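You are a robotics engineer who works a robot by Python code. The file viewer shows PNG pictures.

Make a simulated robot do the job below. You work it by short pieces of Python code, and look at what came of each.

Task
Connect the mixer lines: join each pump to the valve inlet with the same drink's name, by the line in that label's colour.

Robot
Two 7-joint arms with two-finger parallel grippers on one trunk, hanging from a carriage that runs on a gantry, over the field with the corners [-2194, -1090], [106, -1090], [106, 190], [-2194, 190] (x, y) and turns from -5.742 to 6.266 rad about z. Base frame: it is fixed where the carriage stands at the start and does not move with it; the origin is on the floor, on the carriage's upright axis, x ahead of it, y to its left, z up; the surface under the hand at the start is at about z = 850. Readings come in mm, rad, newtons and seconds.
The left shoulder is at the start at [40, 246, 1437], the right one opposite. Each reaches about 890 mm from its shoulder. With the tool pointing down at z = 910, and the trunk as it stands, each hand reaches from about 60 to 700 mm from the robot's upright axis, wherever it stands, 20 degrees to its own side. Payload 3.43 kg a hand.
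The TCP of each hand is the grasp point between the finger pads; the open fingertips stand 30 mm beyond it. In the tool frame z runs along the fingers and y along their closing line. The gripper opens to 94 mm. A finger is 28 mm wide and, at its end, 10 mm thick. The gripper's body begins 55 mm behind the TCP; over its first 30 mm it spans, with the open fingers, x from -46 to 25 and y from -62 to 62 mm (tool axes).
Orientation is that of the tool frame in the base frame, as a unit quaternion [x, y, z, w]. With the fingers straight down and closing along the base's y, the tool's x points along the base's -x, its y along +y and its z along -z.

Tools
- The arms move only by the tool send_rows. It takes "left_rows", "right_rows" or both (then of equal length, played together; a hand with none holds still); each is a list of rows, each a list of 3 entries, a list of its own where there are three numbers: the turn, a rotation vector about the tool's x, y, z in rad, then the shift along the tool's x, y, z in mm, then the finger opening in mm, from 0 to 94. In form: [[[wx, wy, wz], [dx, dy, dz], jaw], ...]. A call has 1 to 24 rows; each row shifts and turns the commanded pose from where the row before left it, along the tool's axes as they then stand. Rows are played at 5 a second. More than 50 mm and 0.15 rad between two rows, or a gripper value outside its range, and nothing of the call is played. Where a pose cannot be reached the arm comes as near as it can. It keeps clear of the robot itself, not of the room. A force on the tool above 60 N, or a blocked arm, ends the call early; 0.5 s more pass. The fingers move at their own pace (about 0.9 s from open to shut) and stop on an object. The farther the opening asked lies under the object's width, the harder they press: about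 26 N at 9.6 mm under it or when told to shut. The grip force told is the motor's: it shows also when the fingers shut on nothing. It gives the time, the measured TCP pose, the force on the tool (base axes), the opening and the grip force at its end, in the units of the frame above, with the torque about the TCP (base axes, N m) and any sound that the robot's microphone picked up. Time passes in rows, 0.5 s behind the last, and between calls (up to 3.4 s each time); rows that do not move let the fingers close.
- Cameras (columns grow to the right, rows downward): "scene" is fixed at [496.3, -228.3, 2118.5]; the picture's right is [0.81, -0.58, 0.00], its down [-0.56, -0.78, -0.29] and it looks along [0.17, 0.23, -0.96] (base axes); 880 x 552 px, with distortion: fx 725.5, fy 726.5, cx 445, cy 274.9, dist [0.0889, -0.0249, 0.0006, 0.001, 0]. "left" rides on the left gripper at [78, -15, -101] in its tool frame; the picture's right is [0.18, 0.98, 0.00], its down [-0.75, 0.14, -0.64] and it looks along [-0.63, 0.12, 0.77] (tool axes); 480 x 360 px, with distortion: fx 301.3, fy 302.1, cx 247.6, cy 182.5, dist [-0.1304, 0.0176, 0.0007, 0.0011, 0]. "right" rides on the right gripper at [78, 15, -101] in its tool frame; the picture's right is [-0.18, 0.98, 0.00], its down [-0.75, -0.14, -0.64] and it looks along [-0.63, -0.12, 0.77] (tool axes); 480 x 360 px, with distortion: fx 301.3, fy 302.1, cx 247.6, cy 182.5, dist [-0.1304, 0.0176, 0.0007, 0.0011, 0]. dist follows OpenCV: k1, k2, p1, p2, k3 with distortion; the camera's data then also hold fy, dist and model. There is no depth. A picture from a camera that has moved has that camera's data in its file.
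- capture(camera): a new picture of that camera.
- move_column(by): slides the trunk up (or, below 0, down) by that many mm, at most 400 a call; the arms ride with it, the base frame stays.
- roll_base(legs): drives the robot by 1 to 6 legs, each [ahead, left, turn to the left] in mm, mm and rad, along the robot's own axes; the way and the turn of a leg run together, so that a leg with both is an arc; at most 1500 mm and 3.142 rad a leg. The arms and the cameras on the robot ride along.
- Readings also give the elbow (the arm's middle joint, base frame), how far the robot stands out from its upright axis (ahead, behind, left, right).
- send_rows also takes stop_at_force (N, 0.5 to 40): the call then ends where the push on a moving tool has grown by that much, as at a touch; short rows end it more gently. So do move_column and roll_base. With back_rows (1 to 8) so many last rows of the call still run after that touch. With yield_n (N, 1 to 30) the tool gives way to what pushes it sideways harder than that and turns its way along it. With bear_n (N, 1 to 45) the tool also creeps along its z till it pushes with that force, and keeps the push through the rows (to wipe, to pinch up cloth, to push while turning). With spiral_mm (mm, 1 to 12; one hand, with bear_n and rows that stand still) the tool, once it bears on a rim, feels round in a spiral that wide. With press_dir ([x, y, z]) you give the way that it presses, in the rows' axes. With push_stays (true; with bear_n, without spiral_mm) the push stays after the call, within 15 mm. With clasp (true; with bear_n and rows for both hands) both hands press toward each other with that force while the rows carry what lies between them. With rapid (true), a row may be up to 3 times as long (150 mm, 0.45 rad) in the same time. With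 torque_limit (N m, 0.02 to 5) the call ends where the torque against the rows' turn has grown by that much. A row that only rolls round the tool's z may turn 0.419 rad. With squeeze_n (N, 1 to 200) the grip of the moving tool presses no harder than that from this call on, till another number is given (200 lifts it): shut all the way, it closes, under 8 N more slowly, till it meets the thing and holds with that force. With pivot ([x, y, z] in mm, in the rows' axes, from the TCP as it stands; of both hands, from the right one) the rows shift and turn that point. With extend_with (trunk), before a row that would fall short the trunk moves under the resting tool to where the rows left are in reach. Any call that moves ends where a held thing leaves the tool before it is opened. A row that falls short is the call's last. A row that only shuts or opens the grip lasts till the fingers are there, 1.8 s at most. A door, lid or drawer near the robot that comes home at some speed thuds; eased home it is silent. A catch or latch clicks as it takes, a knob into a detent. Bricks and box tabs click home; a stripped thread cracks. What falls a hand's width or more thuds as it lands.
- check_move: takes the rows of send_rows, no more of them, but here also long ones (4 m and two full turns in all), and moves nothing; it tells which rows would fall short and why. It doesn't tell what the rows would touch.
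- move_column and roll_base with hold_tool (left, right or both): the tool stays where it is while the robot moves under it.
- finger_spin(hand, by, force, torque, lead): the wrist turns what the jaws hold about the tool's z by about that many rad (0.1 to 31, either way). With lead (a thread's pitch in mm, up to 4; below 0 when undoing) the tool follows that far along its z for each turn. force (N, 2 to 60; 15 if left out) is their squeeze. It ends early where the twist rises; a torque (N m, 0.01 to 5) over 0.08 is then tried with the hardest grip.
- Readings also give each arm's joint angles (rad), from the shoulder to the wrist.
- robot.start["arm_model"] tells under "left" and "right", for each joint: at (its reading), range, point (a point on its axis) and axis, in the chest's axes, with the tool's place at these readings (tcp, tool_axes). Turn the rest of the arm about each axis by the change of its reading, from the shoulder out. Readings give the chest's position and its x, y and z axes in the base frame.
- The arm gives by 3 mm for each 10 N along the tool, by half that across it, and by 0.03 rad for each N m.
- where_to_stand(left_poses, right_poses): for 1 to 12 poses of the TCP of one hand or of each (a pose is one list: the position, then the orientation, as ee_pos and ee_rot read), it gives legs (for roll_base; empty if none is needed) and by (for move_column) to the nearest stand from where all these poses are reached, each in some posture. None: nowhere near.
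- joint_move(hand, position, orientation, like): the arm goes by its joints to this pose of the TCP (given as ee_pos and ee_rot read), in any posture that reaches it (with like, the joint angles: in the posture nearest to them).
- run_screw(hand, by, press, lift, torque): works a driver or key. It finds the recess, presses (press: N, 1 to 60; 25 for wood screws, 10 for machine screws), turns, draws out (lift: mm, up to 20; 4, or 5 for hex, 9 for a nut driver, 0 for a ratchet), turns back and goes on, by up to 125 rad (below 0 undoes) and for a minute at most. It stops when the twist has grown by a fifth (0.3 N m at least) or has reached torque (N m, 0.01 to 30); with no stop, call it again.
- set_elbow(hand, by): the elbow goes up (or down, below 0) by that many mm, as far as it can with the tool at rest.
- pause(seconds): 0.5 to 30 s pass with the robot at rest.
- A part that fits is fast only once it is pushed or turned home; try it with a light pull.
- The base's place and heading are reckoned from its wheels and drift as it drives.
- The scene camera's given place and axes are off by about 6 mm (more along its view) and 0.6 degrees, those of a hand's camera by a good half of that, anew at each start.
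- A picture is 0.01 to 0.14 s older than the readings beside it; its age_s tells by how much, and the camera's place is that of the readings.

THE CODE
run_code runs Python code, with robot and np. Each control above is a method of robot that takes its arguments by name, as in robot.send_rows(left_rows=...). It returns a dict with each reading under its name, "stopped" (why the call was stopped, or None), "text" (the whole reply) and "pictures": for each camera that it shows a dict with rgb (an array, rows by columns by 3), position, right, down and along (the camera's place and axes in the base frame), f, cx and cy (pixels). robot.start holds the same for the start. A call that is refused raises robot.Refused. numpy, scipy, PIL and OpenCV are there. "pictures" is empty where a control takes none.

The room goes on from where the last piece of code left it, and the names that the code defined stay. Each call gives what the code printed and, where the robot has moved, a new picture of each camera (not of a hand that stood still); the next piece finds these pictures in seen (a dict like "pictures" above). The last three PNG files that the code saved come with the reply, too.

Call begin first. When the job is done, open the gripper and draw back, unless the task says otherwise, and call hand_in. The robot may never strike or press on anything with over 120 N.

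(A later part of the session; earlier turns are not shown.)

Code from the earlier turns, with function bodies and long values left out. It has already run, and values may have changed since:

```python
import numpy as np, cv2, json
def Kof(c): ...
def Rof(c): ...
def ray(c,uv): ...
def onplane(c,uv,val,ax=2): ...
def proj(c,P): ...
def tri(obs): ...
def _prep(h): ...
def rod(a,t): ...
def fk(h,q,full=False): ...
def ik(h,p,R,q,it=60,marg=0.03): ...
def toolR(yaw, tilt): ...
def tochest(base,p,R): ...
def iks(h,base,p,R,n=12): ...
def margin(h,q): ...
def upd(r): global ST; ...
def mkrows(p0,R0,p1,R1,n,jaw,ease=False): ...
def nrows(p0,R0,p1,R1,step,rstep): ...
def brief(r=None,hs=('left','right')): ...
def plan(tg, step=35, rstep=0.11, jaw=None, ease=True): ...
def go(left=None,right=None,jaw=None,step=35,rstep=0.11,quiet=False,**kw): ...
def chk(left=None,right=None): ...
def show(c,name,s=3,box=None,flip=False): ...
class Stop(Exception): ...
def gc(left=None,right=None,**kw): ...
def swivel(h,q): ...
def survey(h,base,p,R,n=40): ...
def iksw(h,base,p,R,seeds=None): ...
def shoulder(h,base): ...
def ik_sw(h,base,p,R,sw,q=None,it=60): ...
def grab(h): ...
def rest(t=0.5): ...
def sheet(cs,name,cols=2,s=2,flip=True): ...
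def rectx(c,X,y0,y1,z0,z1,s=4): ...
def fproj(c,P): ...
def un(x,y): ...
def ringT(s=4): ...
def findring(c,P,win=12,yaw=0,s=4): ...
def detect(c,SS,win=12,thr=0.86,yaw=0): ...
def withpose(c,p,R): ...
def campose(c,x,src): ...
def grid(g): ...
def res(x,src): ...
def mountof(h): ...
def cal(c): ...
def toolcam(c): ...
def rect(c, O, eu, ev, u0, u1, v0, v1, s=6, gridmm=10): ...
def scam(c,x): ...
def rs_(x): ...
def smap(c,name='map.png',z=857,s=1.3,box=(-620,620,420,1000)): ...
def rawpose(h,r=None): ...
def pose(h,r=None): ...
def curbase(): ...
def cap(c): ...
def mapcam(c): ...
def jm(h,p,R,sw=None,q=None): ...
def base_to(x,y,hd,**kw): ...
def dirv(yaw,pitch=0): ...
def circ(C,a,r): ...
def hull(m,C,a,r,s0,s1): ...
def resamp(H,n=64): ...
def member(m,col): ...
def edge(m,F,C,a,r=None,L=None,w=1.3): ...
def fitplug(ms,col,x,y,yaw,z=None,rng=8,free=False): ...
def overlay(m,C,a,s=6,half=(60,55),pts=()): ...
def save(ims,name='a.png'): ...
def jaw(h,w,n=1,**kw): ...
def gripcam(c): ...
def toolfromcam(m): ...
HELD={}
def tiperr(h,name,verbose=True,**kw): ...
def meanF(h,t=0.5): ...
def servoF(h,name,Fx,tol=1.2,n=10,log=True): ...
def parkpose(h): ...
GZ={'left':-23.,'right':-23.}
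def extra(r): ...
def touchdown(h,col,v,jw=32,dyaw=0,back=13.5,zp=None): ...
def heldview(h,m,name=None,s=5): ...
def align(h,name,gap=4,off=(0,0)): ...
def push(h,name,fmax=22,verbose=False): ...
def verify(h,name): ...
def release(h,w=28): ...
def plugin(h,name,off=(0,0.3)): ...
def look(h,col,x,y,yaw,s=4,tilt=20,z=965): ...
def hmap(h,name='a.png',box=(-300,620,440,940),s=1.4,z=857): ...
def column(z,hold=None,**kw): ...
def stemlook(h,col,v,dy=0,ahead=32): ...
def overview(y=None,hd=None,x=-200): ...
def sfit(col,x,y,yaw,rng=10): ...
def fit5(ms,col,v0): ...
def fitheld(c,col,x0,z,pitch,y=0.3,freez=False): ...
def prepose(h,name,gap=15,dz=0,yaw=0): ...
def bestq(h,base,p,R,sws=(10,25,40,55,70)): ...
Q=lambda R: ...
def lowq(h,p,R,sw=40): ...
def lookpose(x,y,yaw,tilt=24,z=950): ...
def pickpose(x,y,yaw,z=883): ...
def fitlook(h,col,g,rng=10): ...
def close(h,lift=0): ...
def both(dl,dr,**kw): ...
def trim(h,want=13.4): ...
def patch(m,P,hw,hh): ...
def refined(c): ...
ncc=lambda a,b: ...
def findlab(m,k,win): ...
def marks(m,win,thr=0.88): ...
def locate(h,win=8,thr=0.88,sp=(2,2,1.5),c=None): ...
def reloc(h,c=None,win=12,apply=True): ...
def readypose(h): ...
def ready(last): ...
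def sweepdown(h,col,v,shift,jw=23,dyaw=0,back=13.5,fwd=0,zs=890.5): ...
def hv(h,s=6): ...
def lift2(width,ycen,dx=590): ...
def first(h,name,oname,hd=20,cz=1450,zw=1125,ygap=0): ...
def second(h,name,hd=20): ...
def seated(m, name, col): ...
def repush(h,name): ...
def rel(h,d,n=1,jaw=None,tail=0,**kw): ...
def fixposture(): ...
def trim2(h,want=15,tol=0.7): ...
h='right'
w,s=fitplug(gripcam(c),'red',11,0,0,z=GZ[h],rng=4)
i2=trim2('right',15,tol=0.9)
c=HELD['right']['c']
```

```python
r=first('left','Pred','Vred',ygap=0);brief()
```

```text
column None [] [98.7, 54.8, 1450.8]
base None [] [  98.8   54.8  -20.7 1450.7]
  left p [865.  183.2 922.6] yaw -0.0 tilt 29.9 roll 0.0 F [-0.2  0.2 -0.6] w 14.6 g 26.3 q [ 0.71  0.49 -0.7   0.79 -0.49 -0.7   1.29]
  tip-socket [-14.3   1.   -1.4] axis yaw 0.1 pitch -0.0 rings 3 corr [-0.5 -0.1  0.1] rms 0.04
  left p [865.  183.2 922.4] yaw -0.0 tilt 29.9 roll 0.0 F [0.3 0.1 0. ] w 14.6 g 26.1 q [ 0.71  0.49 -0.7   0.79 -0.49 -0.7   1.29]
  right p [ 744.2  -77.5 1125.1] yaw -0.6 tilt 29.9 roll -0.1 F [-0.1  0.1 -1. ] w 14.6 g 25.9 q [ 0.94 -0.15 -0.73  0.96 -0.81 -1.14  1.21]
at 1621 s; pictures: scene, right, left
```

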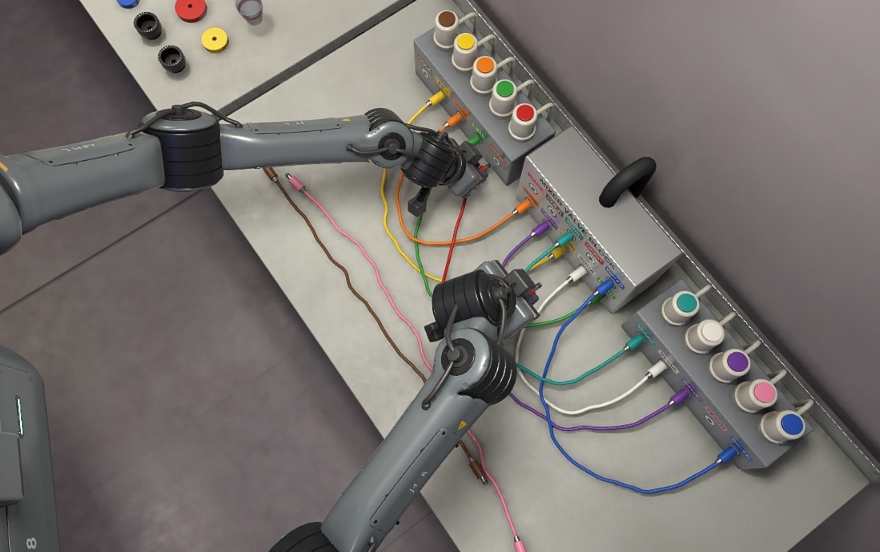

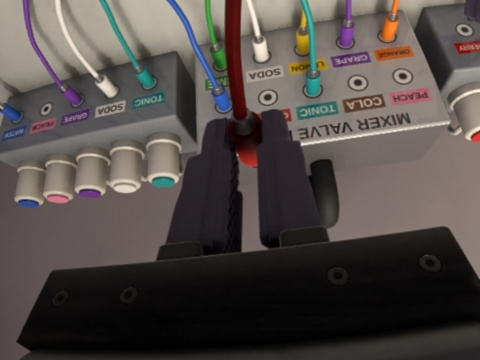

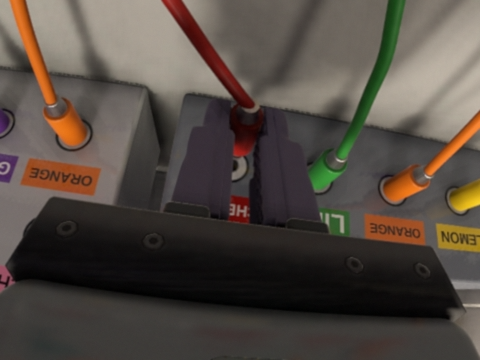

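```python
ok=plugin('left','Pred',off=(-0.1,0.4))
```

```text
aligned [-3.7 -0.6  0.1] rings 6
  stopped:  ['heard: snap']
  depth/force -1.9/-0 0.6/0 2.2/3 2.9/4 5.4/3 6.3/4 7.7/8 8.6/10 8.8/10 11.7/9 12.9/11 12.9/12 13.0/19 snap True e [13.  -0.3  0. ] F [-18.88   0.17   5.28]
  pull F [ 5.56 -0.35 -0.36] e [12.8 -0.1  0.4]
Pred OK 15
at 1656 s; pictures: scene, left, a.png
```

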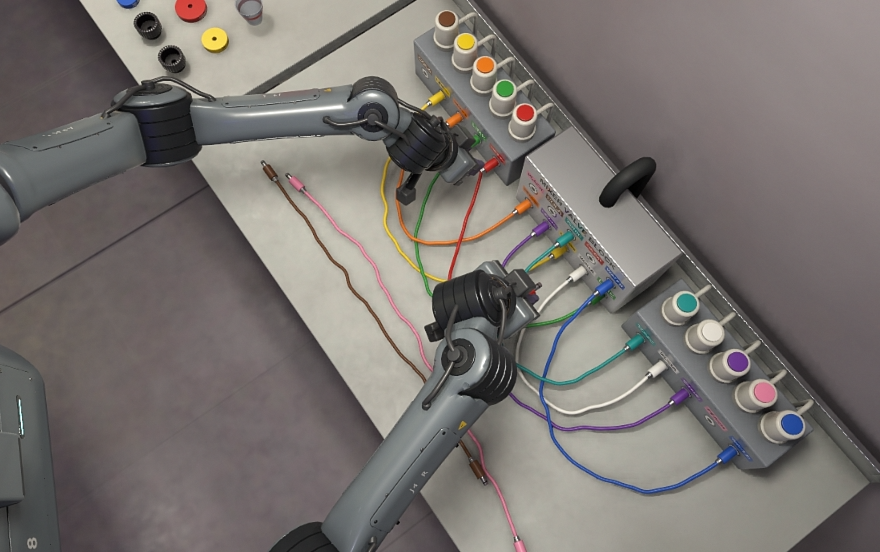

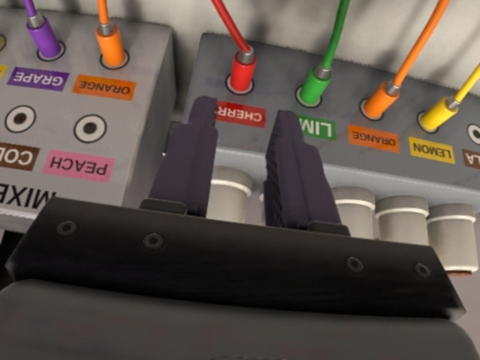

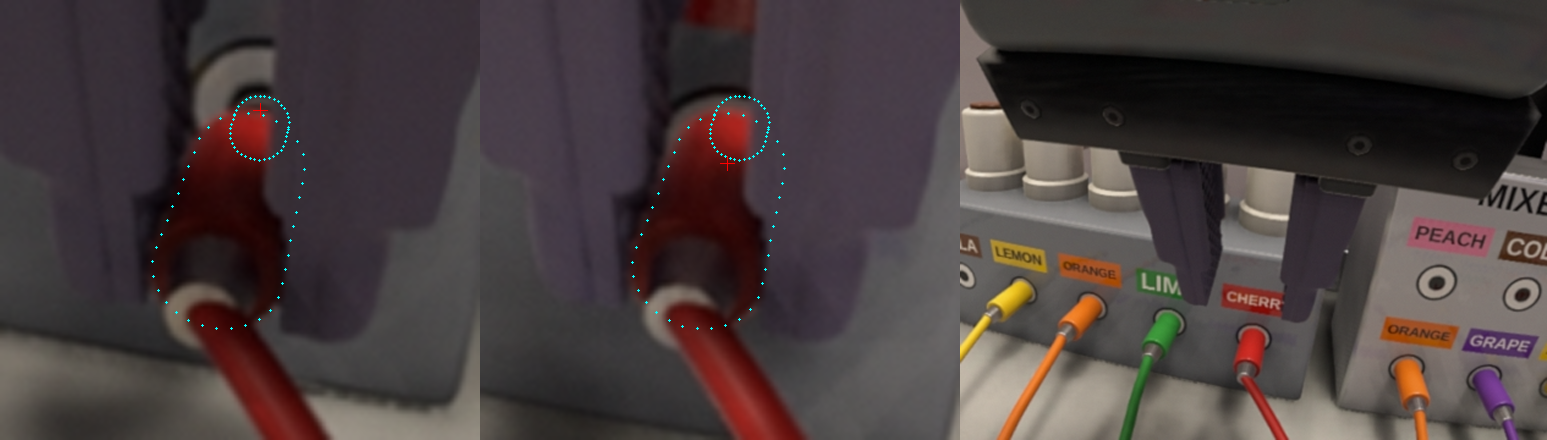

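```python
r=second('right','Vred');brief()
```

```text
base None [] [  98.9   53.9   20.3 1451.3]
  right p [865.4 -70.8 979.3] yaw -0.2 tilt 30.0 roll -0.3 F [0.8 0.1 0. ] w 14.6 g 25.9 q [ 0.61  0.45 -0.39  1.01 -0.51 -0.94  1.09]
  tip-socket [-13.8   1.6  -2.3] axis yaw -0.0 pitch 0.0 rings 6 corr [-0.1  0.   0.5] rms 0.05
  left p [ 451.3  626.4 1113.3] yaw 41.1 tilt 30.0 roll 0.0 F [-0.3 -0.1  0. ] w 27.7 g 0.0 q [ 0.46  0.91 -0.33  1.77 -1.42 -0.9   2.16]
  right p [864.9 -70.2 979.2] yaw -0.2 tilt 30.0 roll -0.3 F [ 0.7 -0.1  0. ] w 14.6 g 25.9 q [ 0.61  0.45 -0.39  1.01 -0.52 -0.94  1.09]
at 1668 s; pictures: scene, right, left
```

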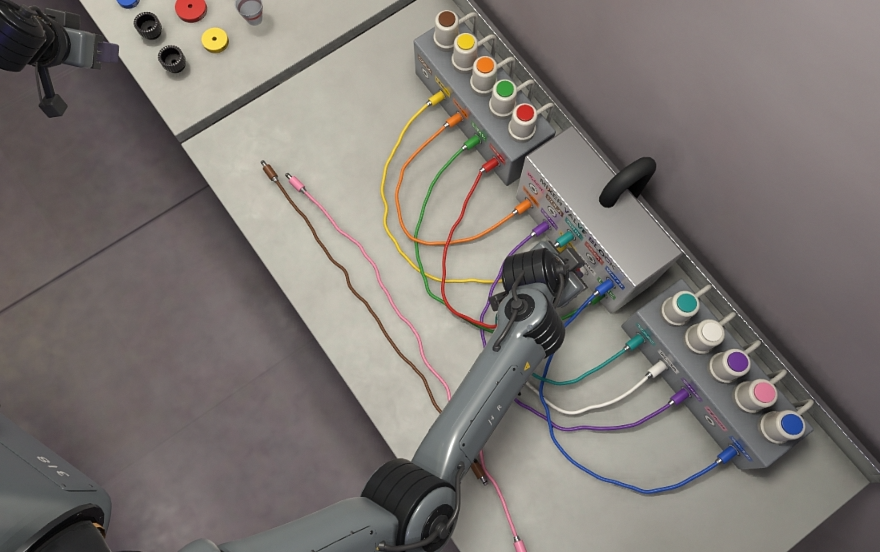

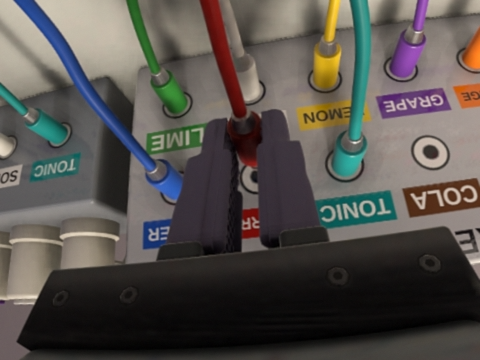

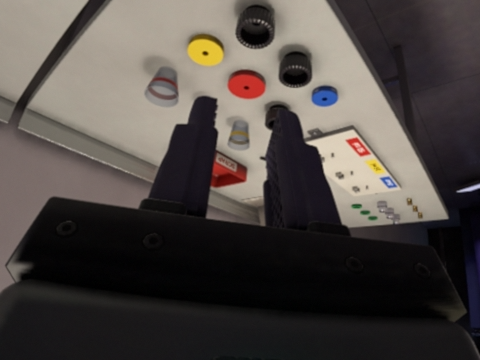

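```python
ok=plugin('right','Vred',off=(0,0.4))
```

```text
aligned [-4.9 -0.1  0.8] rings 6
  stopped:  ['heard: snap']
  depth/force -2.4/-0 -0.3/0 1.6/1 3.4/4 5.5/3 7.3/6 8.3/9 8.9/12 8.9/12 9.4/13 12.6/9 13.1/12 13.1/14 snap True e [13.1  0.1 -0.1] F [-14.06   0.46   1.51]
  pull F [ 3.94  0.77 -0.73] e [13.1  0.1  0.9]
Vred OK 16
at 1698 s; pictures: scene, right, a.png
```

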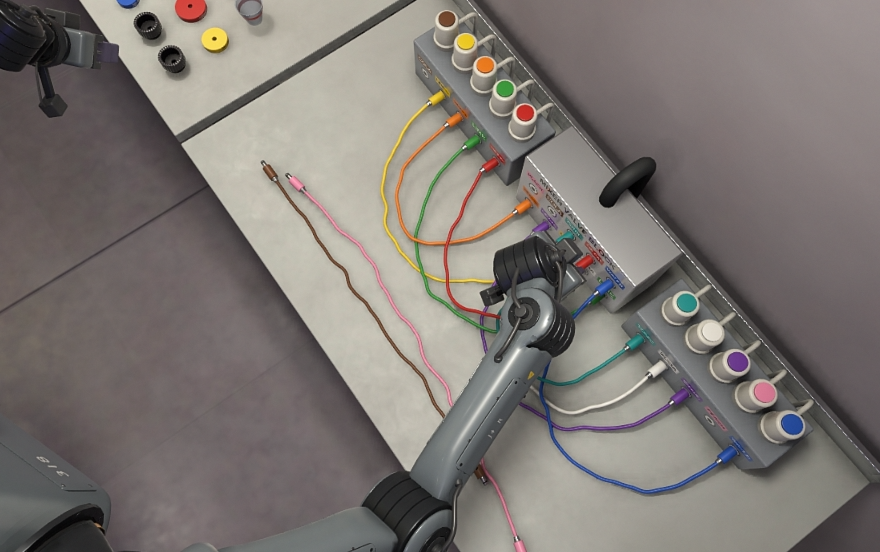

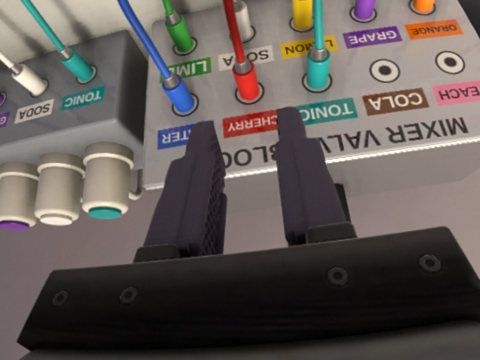

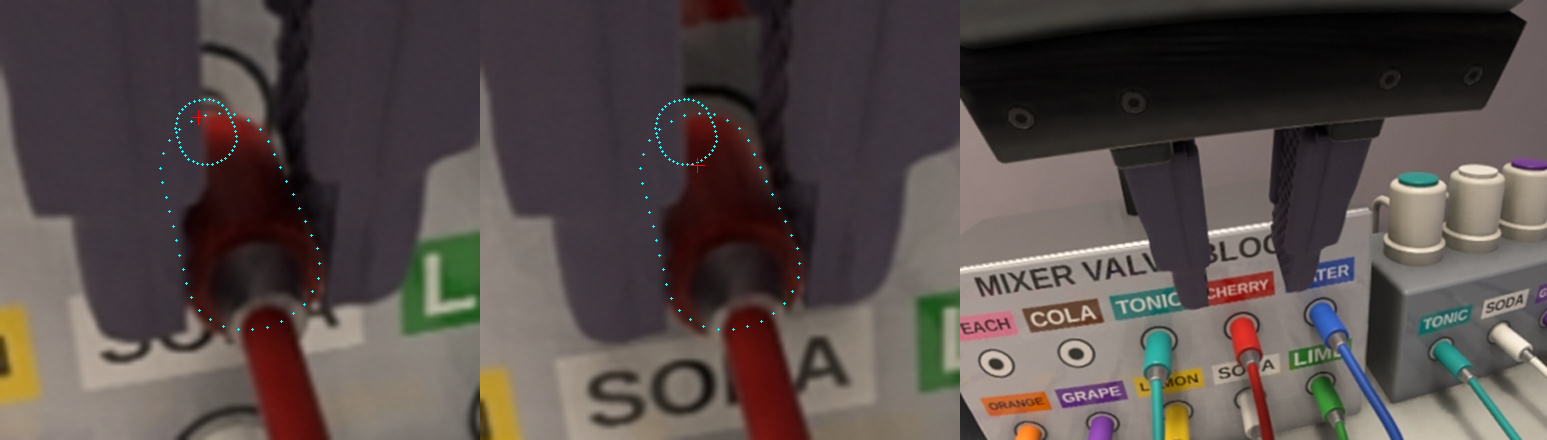

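```python
ready('right'); overview(0,0); fixposture()
base_to(30,5,0); column(1430)
gc(left=lookpose(604,380,100),right=lookpose(554,-371,-102),jaw=60);rest()
vl,i1=fitlook('left','pink',(604,380,100))
vr,i2=fitlook('right','pink',(554,-371,-102))
save([i1,i2]);brief()
```

```text
column None [] [98.7, 55.0, 1577.6]
left swivel 63 [ 0.5   0.68 -0.69  1.61 -1.05 -1.16  2.19]
right swivel 40 [ 0.24  0.5  -0.35  1.68 -0.65 -1.33  1.55]
base None [] [-206.9   -0.8   -0.2 1578.9]
left [ 0.29  0.54 -0.4   1.66 -0.82 -1.31  1.76] True 0.64
None []
  left p [ 335.6  297.3 1129. ] yaw 29.7 tilt 29.7 roll 0.0 F [-0.2  1.   0.5] w 27.7 g 0.0 q [ 0.28  0.52 -0.37  1.66 -0.79 -1.32  1.71]
  swivel 43 [-54.5, 402.4, 1296.9]
base None [] [  24.5    5.3   -0.1 1578.2]
column None [] [24.7, 5.0, 1430.7]
  left p [608.  346.1 948. ] yaw 99.9 tilt 24.0 roll -0.0 F [ 0.1 -0.3 -1.1] w 59.5 g 0.1 q [ 0.57  0.25 -0.31  1.04 -0.25 -1.67  2.11]
  right p [ 561.4 -337.   949.7] yaw -102.3 tilt 24.2 roll -0.2 F [ 0.1 -0.5 -0.9] w 60.0 g 0.1 q [ 0.41  0.28 -0.3   1.27 -0.1  -1.77  2.04]
  left plug [602.8 381.3 100. ] 0.42
  right plug [ 552.4 -374.3 -105.8] 0.39
  left p [608.  346.2 948. ] yaw 99.9 tilt 24.0 roll -0.0 F [ 0.2 -0.8  0.1] w 59.5 g 0.0 q [ 0.57  0.25 -0.31  1.04 -0.25 -1.67  2.11]
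  right p [ 561.4 -337.   949.6] yaw -102.3 tilt 24.2 roll -0.2 F [-1.  -0.4  0.5] w 60.0 g 0.1 q [ 0.41  0.28 -0.3   1.27 -0.1  -1.77  2.04]
at 1716 s; pictures: scene, right, left, map.png, a.png
```

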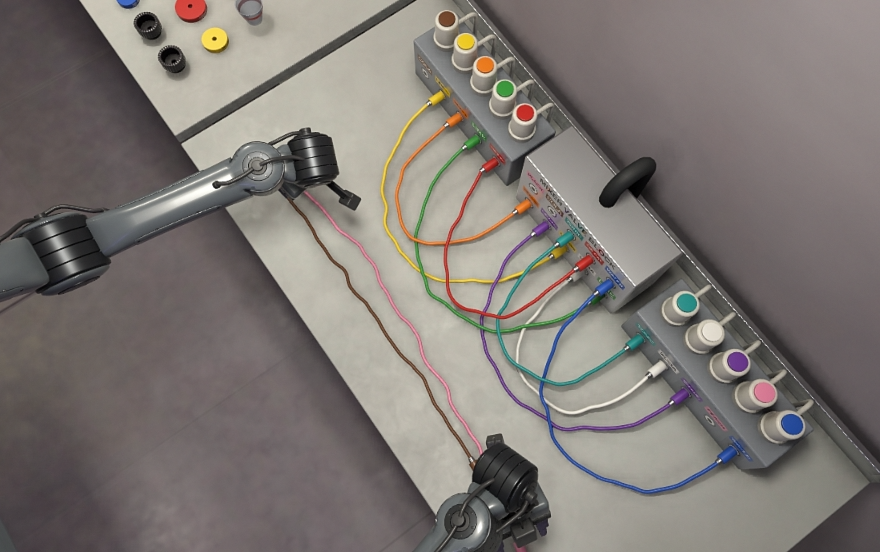

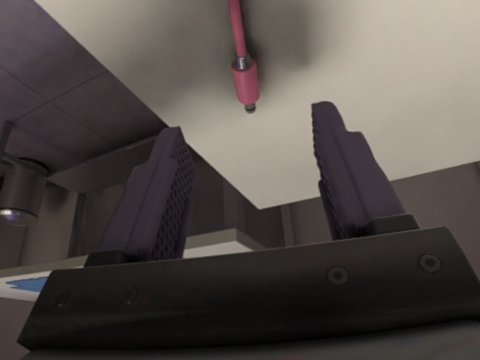

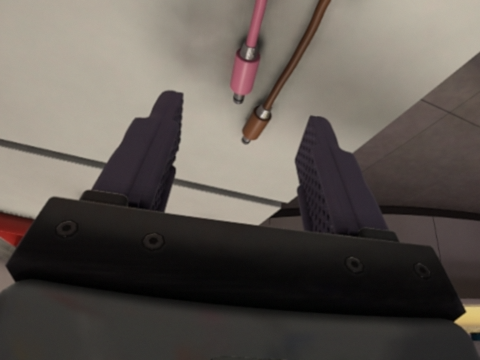

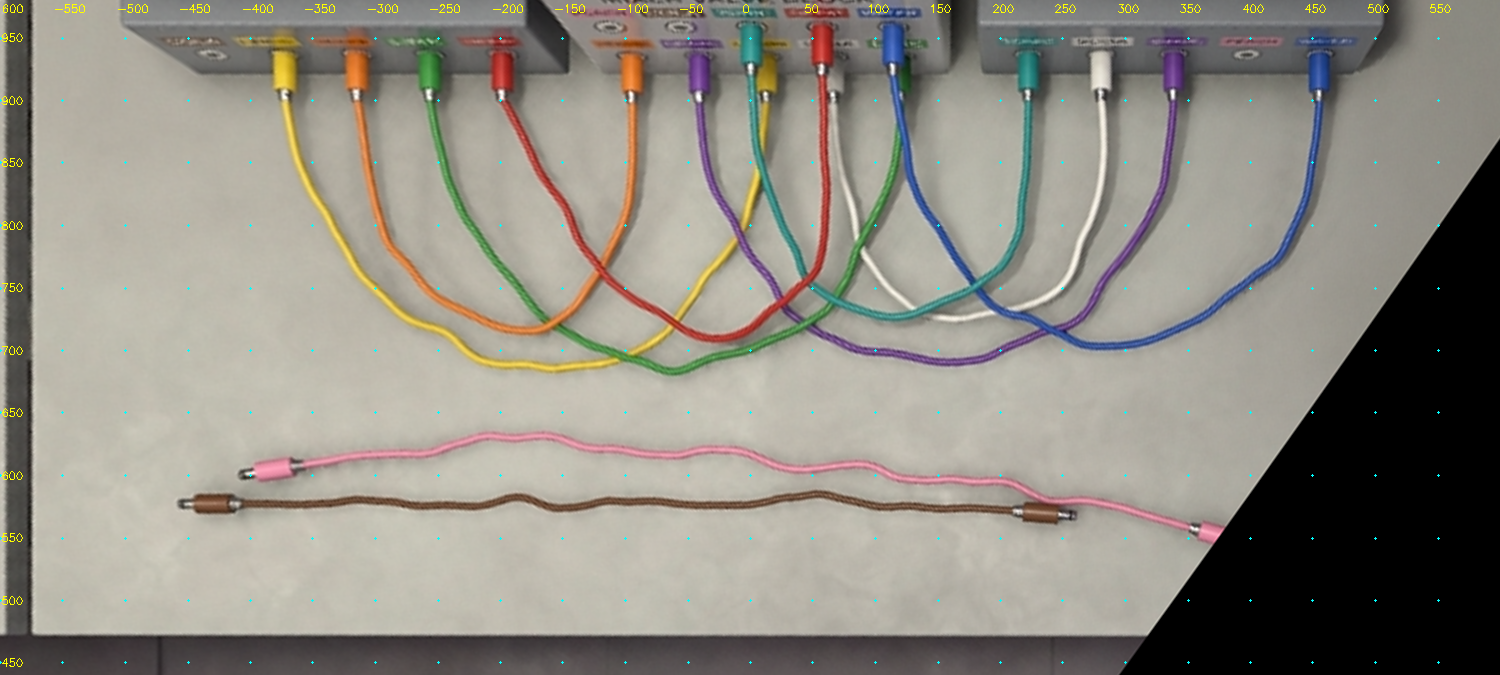

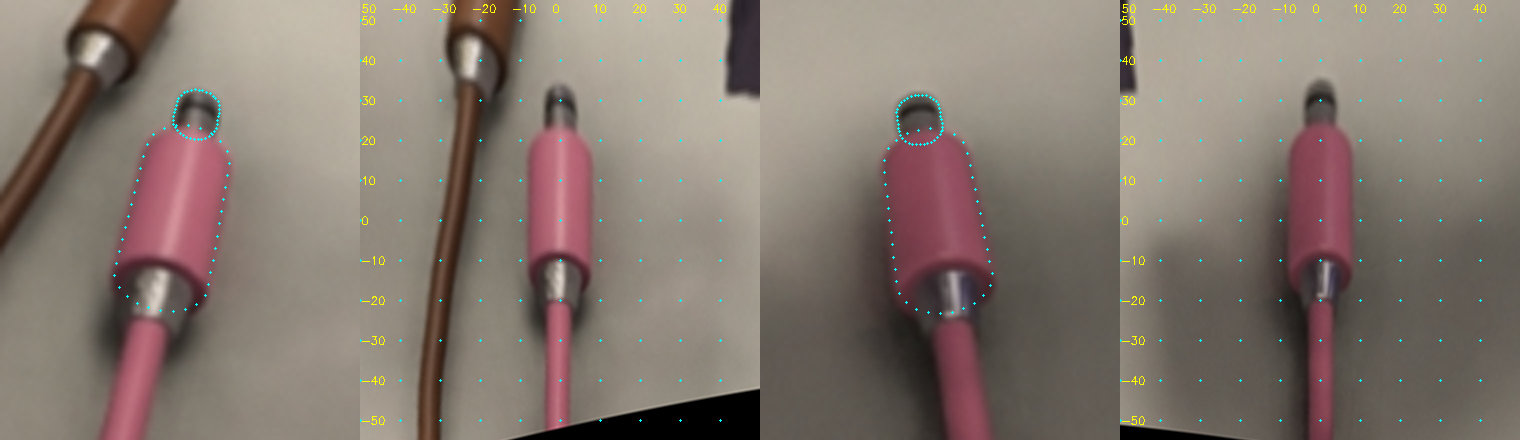

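```python
i1=touchdown('left','pink',vl,jw=22,back=15)
i2=touchdown('right','pink',vr,jw=26,back=15)
i1=trim2('left',15,tol=0.9);i2=trim2('right',15,tol=0.9)
for h in('left','right'):
    print(h,[ (z,np.round(fitheld(HELD[h]['c'],'pink',14,z,3)[0],1)) for z in(-23,-22.3)])
save([i1,i2]);brief()
```

```text
in hand frame [13.3  0.9 -0.2] 0.36
  stopped: stopped in row 10 (left hand): t []
  left p [606.1 365.4 883. ] yaw 100.0 tilt 29.9 roll -0.1 F [0.  0.1 0.3] w 21.8 g 0.1 q [ 0.65  0.24 -0.52  0.73 -0.15 -1.47  2.15]
  at touch [15.2  0.3 -0.1] 0.32
  in hand frame [12.9 -1.  -0.1] 0.33
  stopped: stopped in row 12 (right hand):  []
  right p [ 555.7 -360.1  882.3] yaw -106.1 tilt 29.9 roll 0.1 F [-0.4 -0.6  0.1] w 26.2 g 0.3 q [ 0.48  0.29 -0.46  1.   -0.03 -1.61  2.12]
  at touch [16.1  0.   0.6] 0.3
  stopped: stopped in row 4 (right hand): t []
  trimmed right [15.2  0.2  0.5] 0.31
left [(-23, array([13.8,  0.3, -0.9,  5.9])), (-22.3, array([12.7,  0.1, -0.7,  4.6]))]
right [(-23, array([14. ,  0.2,  1. ,  5.6])), (-22.3, array([13. ,  0.4,  0.9,  4.5]))]
  left p [606.  365.5 883. ] yaw 100.0 tilt 29.9 roll -0.1 F [-0.7 -0.5 -0.4] w 21.8 g 0.0 q [ 0.65  0.24 -0.52  0.73 -0.15 -1.47  2.15]
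  right p [ 555.3 -360.   883.1] yaw -106.0 tilt 29.9 roll 0.2 F [0.2 0.  0.3] w 26.2 g 0.1 q [ 0.48  0.29 -0.46  1.   -0.03 -1.61  2.12]
at 1733 s; pictures: scene, right, left, a.png
```

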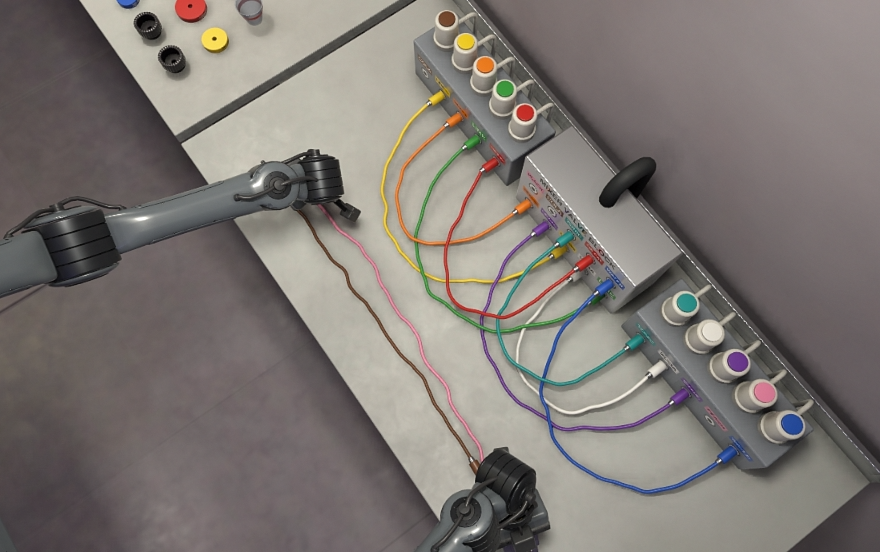

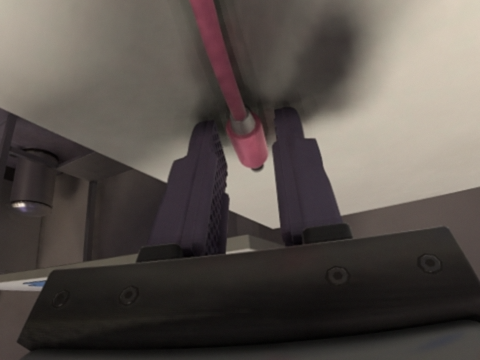

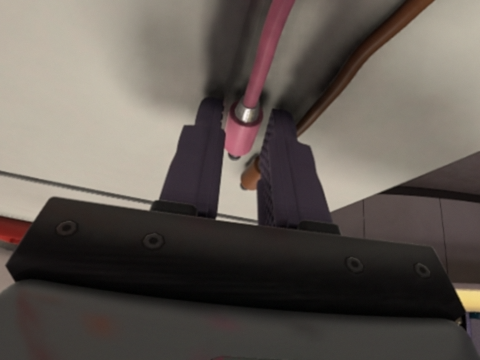

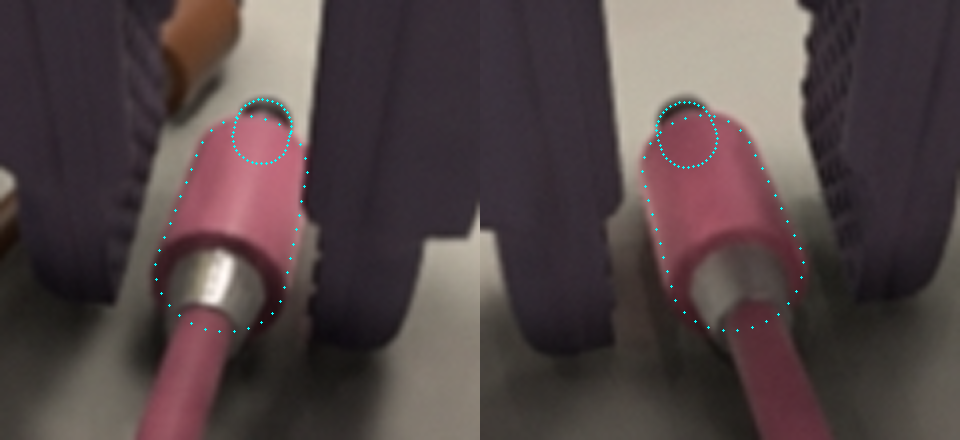

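```python
ims=[]
for h in('left','right'):
    HELD[h]['w'][0]=13.4
    trim2(h,15,tol=0.5)
    v,s=fitheld(HELD[h]['c'],'pink',14,-22.4,3);print(h,np.round(v,1),s)
    HELD[h]['v']=v
for h in('left','right'):
    close(h);H=HELD[h];v=H['v'];pit=np.clip(0.7*v[3],0,4)
    H['ax']=dirv(0,pit);H['tip']=np.array([v[0]+0.3,0.6,-22.4])+27.2*H['ax'];print(H['tip'],H['ax'])
save([hv('left'),hv('right')])
```

```text
stopped: stopped in row 4 (left hand): th []
  trimmed left [17.   0.5 -0.1] 0.33
left [14.9  0.3 -0.8  5. ] 0.36653536558151245
  stopped: stopped in row 6 (right hand): t []
  trimmed right [15.8  1.1  0.8] 0.33
right [13.7  1.3  0.9  4.8] 0.3803795874118805
  left width 14.3 grip 25.9
[ 42.32   0.6  -20.75] [1.   0.   0.06]
  right width 14.7 grip 25.8
[ 41.12   0.6  -20.81] [1.   0.   0.06]
at 1741 s; pictures: scene, right, left, a.png
```

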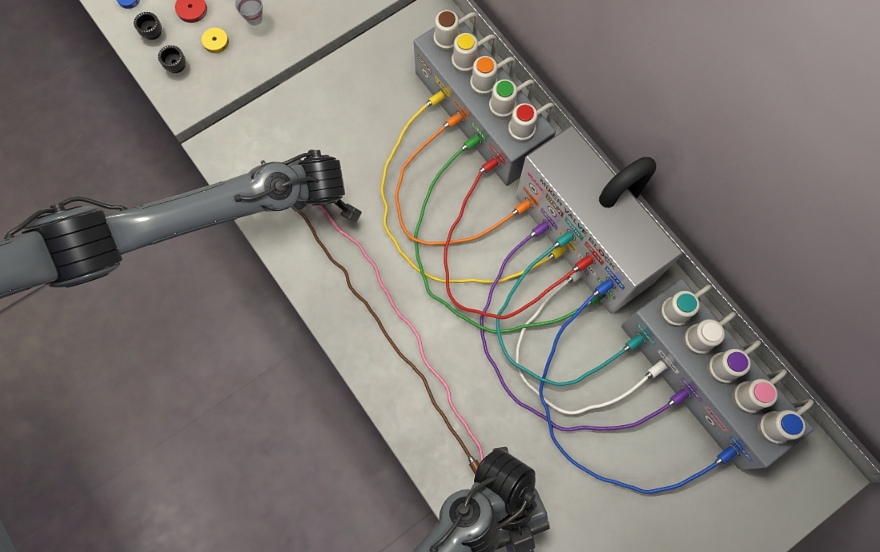

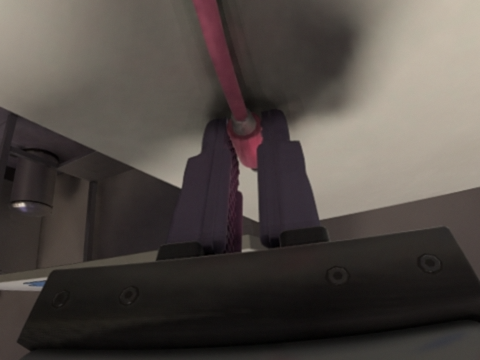

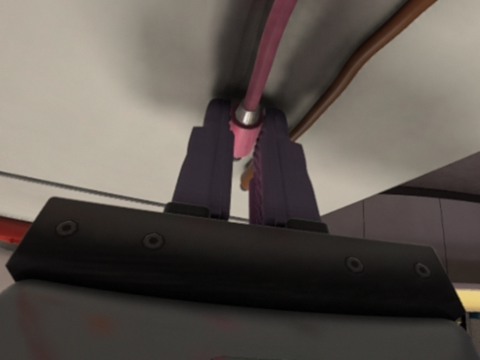

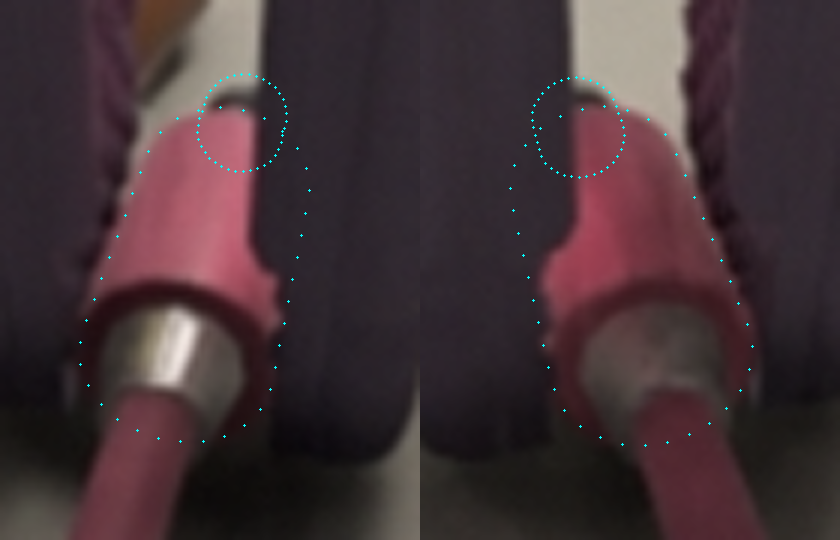

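```python
HELD['left']['ax']=dirv(0,1.7);HELD['left']['tip']=np.array([42.5,0.6,-22.0])
HELD['right']['ax']=dirv(0,3.0);HELD['right']['tip']=np.array([41.3,0.6,-21.3])
both([6,-2,12],[6,2,12],step=6,stop_at_force=4,quiet=True)
lift2(470,-150);brief()
```

```text
column None [] [24.7, 5.6, 1619.0]
  left p [ 613.8  240.9 1118.9] yaw 3.2 tilt 29.8 roll -0.1 F [ 0.8 -0.1 -0.3] w 14.2 g 26.2 q [ 0.53  0.57 -0.79  1.4  -0.64 -0.9   1.44]
  right p [ 616.6 -229.2 1121.2] yaw -3.3 tilt 30.0 roll -0.2 F [ 0.5  0.7 -0.2] w 14.7 g 26.2 q [ 0.47  0.53 -0.7   1.41 -0.6  -0.94  1.33]
base None [] [  98.  -142.3   -0.1 1618.8]
  left p [ 687.3   92.2 1118.5] yaw 3.1 tilt 29.7 roll 0.0 F [-1.2 -0.1 -0.8] w 14.2 g 26.1 q [ 0.53  0.57 -0.79  1.41 -0.63 -0.9   1.44]
  right p [ 689.4 -377.9 1120.3] yaw -2.9 tilt 30.0 roll -0.2 F [-0.3  0.  -0.5] w 14.7 g 26.1 q [ 0.47  0.53 -0.7   1.41 -0.61 -0.93  1.33]
at 1765 s; pictures: scene, right, left
```

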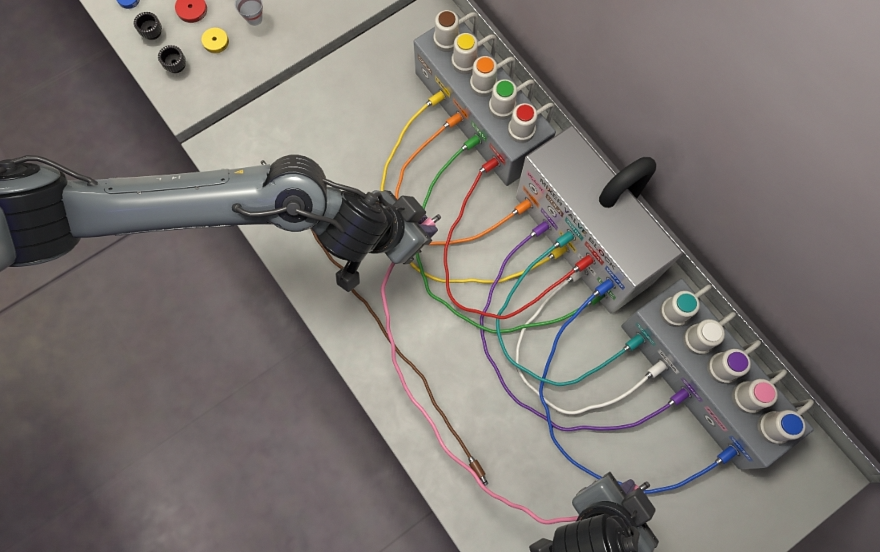

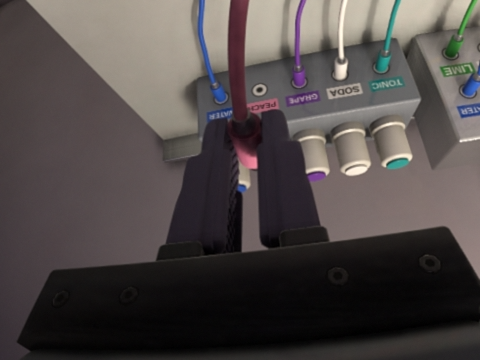

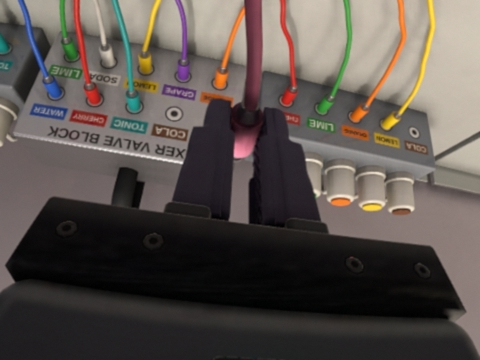

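```python
r=first('left','Vpink','Ppink',hd=14);brief()
```

```text
column None [] [96.7, -142.9, 1450.9]
base None [] [  96.7 -143.   -14.4 1450.9]
  left p [866.9  81.6 982.7] yaw 0.1 tilt 28.5 roll 0.1 F [-0.3  1.5 -0.2] w 14.2 g 26.0 q [ 0.77  0.53 -0.59  0.83 -0.69 -0.72  1.21]
  tip-socket [-13.1  -2.2   0.8] axis yaw 0.1 pitch 0.2 rings 8 corr [-0.3  0.6  0.5] rms 0.07
  left p [866.8  81.4 983.1] yaw 0.1 tilt 28.5 roll 0.1 F [-0.2 -0.3 -0.5] w 14.2 g 25.7 q [ 0.77  0.53 -0.59  0.83 -0.69 -0.72  1.21]
  right p [ 742.1 -395.2 1126.2] yaw -0.2 tilt 29.8 roll 0.1 F [ 1.4 -0.1  0.2] w 14.8 g 25.9 q [ 0.91  0.17 -0.59  1.13 -1.1  -1.05  1.36]
at 1777 s; pictures: scene, right, left
```

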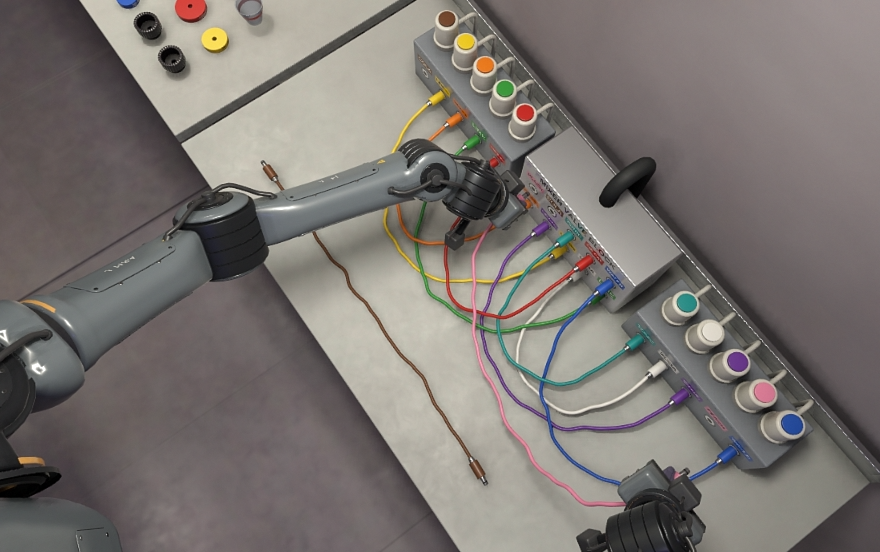

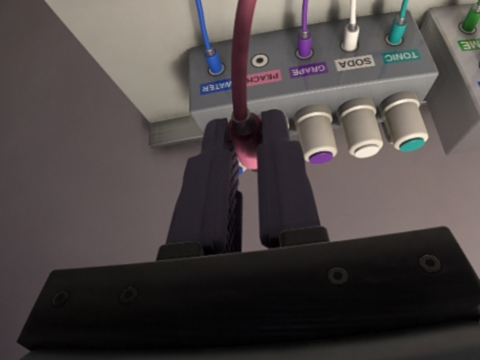

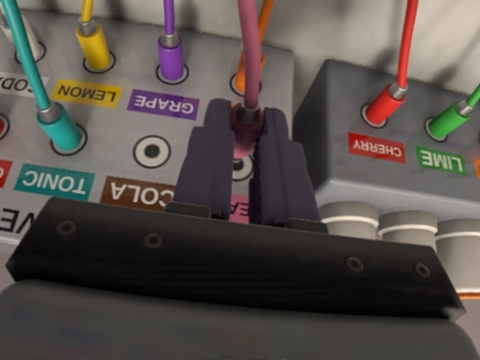

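```python
ok=plugin('left','Vpink',off=(-0.1,0.3))
```

```text
aligned [-3.9 -0.4  0.6] rings 8
  stopped:  ['heard: snap']
  depth/force -1.5/-0 1.1/1 2.3/2 5.0/3 6.8/4 7.9/9 8.0/11 8.4/14 8.5/14 8.9/17 12.5/11 13.0/14 snap True e [13.  -0.2 -0.9] F [-14.21   0.03   1.86]
  pull F [4.69 0.32 0.56] e [12.9 -0.2  0.2]
Vpink OK 17
at 1814 s; pictures: scene, left, a.png
```

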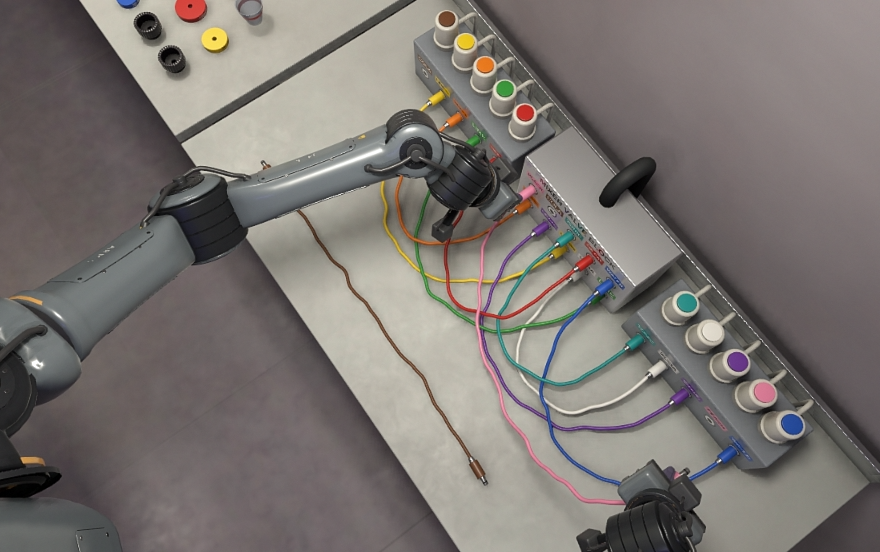

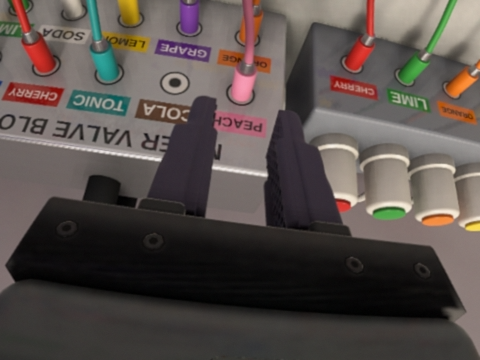

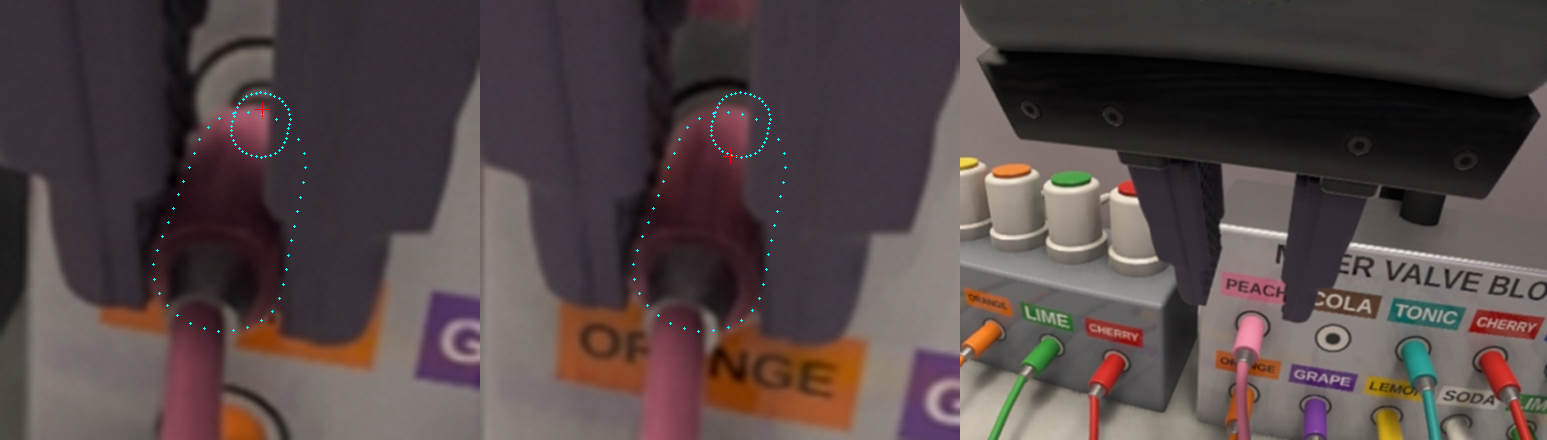

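```python
p,R=pose('left');gc(left=(np.array([740,p[1]+30,1110]),R),quiet=True)
base_to(98,-240,0,hold_tool='right')
r=second('right','Ppink');brief()
```

```text
base None [] [  98.8 -239.3    0.1 1452. ]
base None [] [  96.9 -239.    20.1 1452.6]
  right p [ 867.2 -391.2  925. ] yaw -0.0 tilt 27.0 roll -0.1 F [-0.3  0.5 -0.2] w 14.7 g 26.2 q [ 0.64  0.39 -0.34  0.76 -0.41 -0.82  0.89]
  tip-socket [-14.   -0.9   0.6] axis yaw 0.0 pitch 0.0 rings 3 corr [0.1 0.  0.2] rms 0.03
  left p [ 535.3  431.  1113.2] yaw 34.5 tilt 28.2 roll 0.2 F [0.  0.7 0.2] w 28.3 g 0.1 q [ 0.77  0.8  -0.44  1.18 -1.17 -0.77  1.54]
  right p [ 867.4 -391.6  925.4] yaw -0.0 tilt 27.0 roll -0.1 F [-0.3 -0.2 -0.1] w 14.7 g 25.8 q [ 0.64  0.39 -0.33  0.76 -0.41 -0.82  0.89]
at 1830 s; pictures: scene, right, left
```

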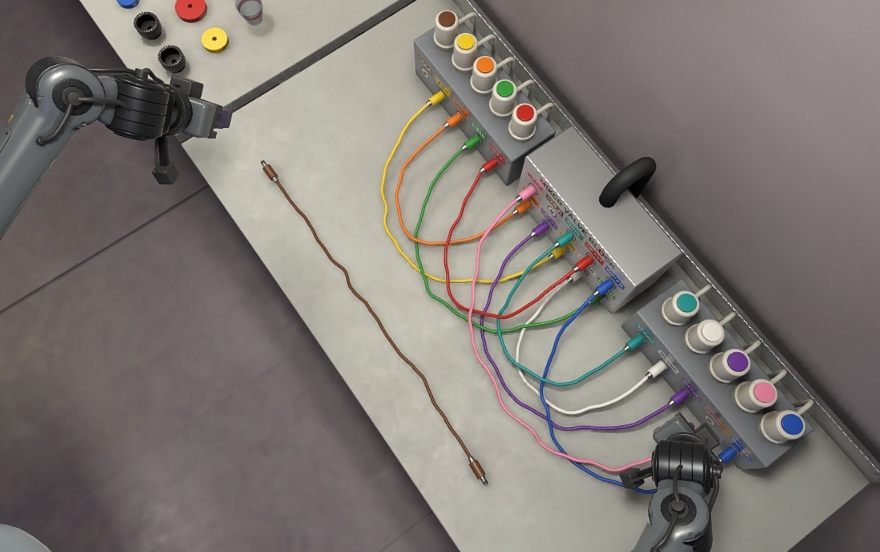

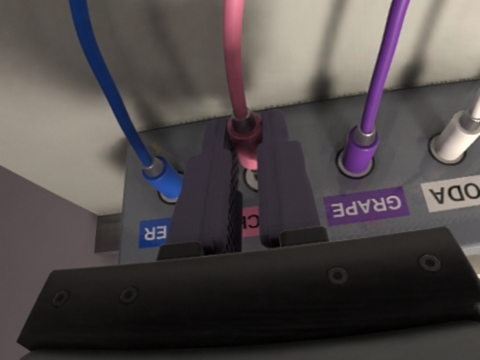

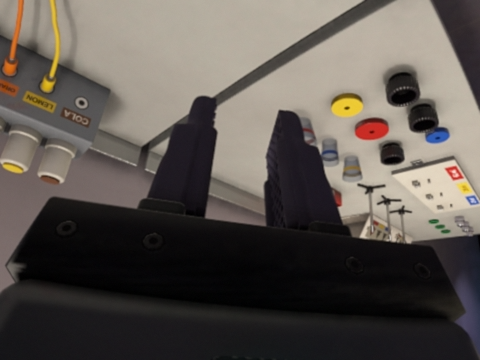

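```python
ok=plugin('right','Ppink',off=(0,0.3))
```

```text
aligned [-3.  -0.5 -0.1] rings 3
  stopped:  ['heard: snap']
  depth/force -2.6/-0 0.0/1 0.8/1 3.2/4 6.2/4 6.4/4 7.6/10 10.3/9 12.2/8 12.9/15 snap True e [12.9  0.4 -0.4] F [-15.26   0.49   4.69]
  pull F [ 4.69 -1.24  0.74] e [12.3  0.3 -0.1]
Ppink OK 18
at 1863 s; pictures: scene, right, a.png
```

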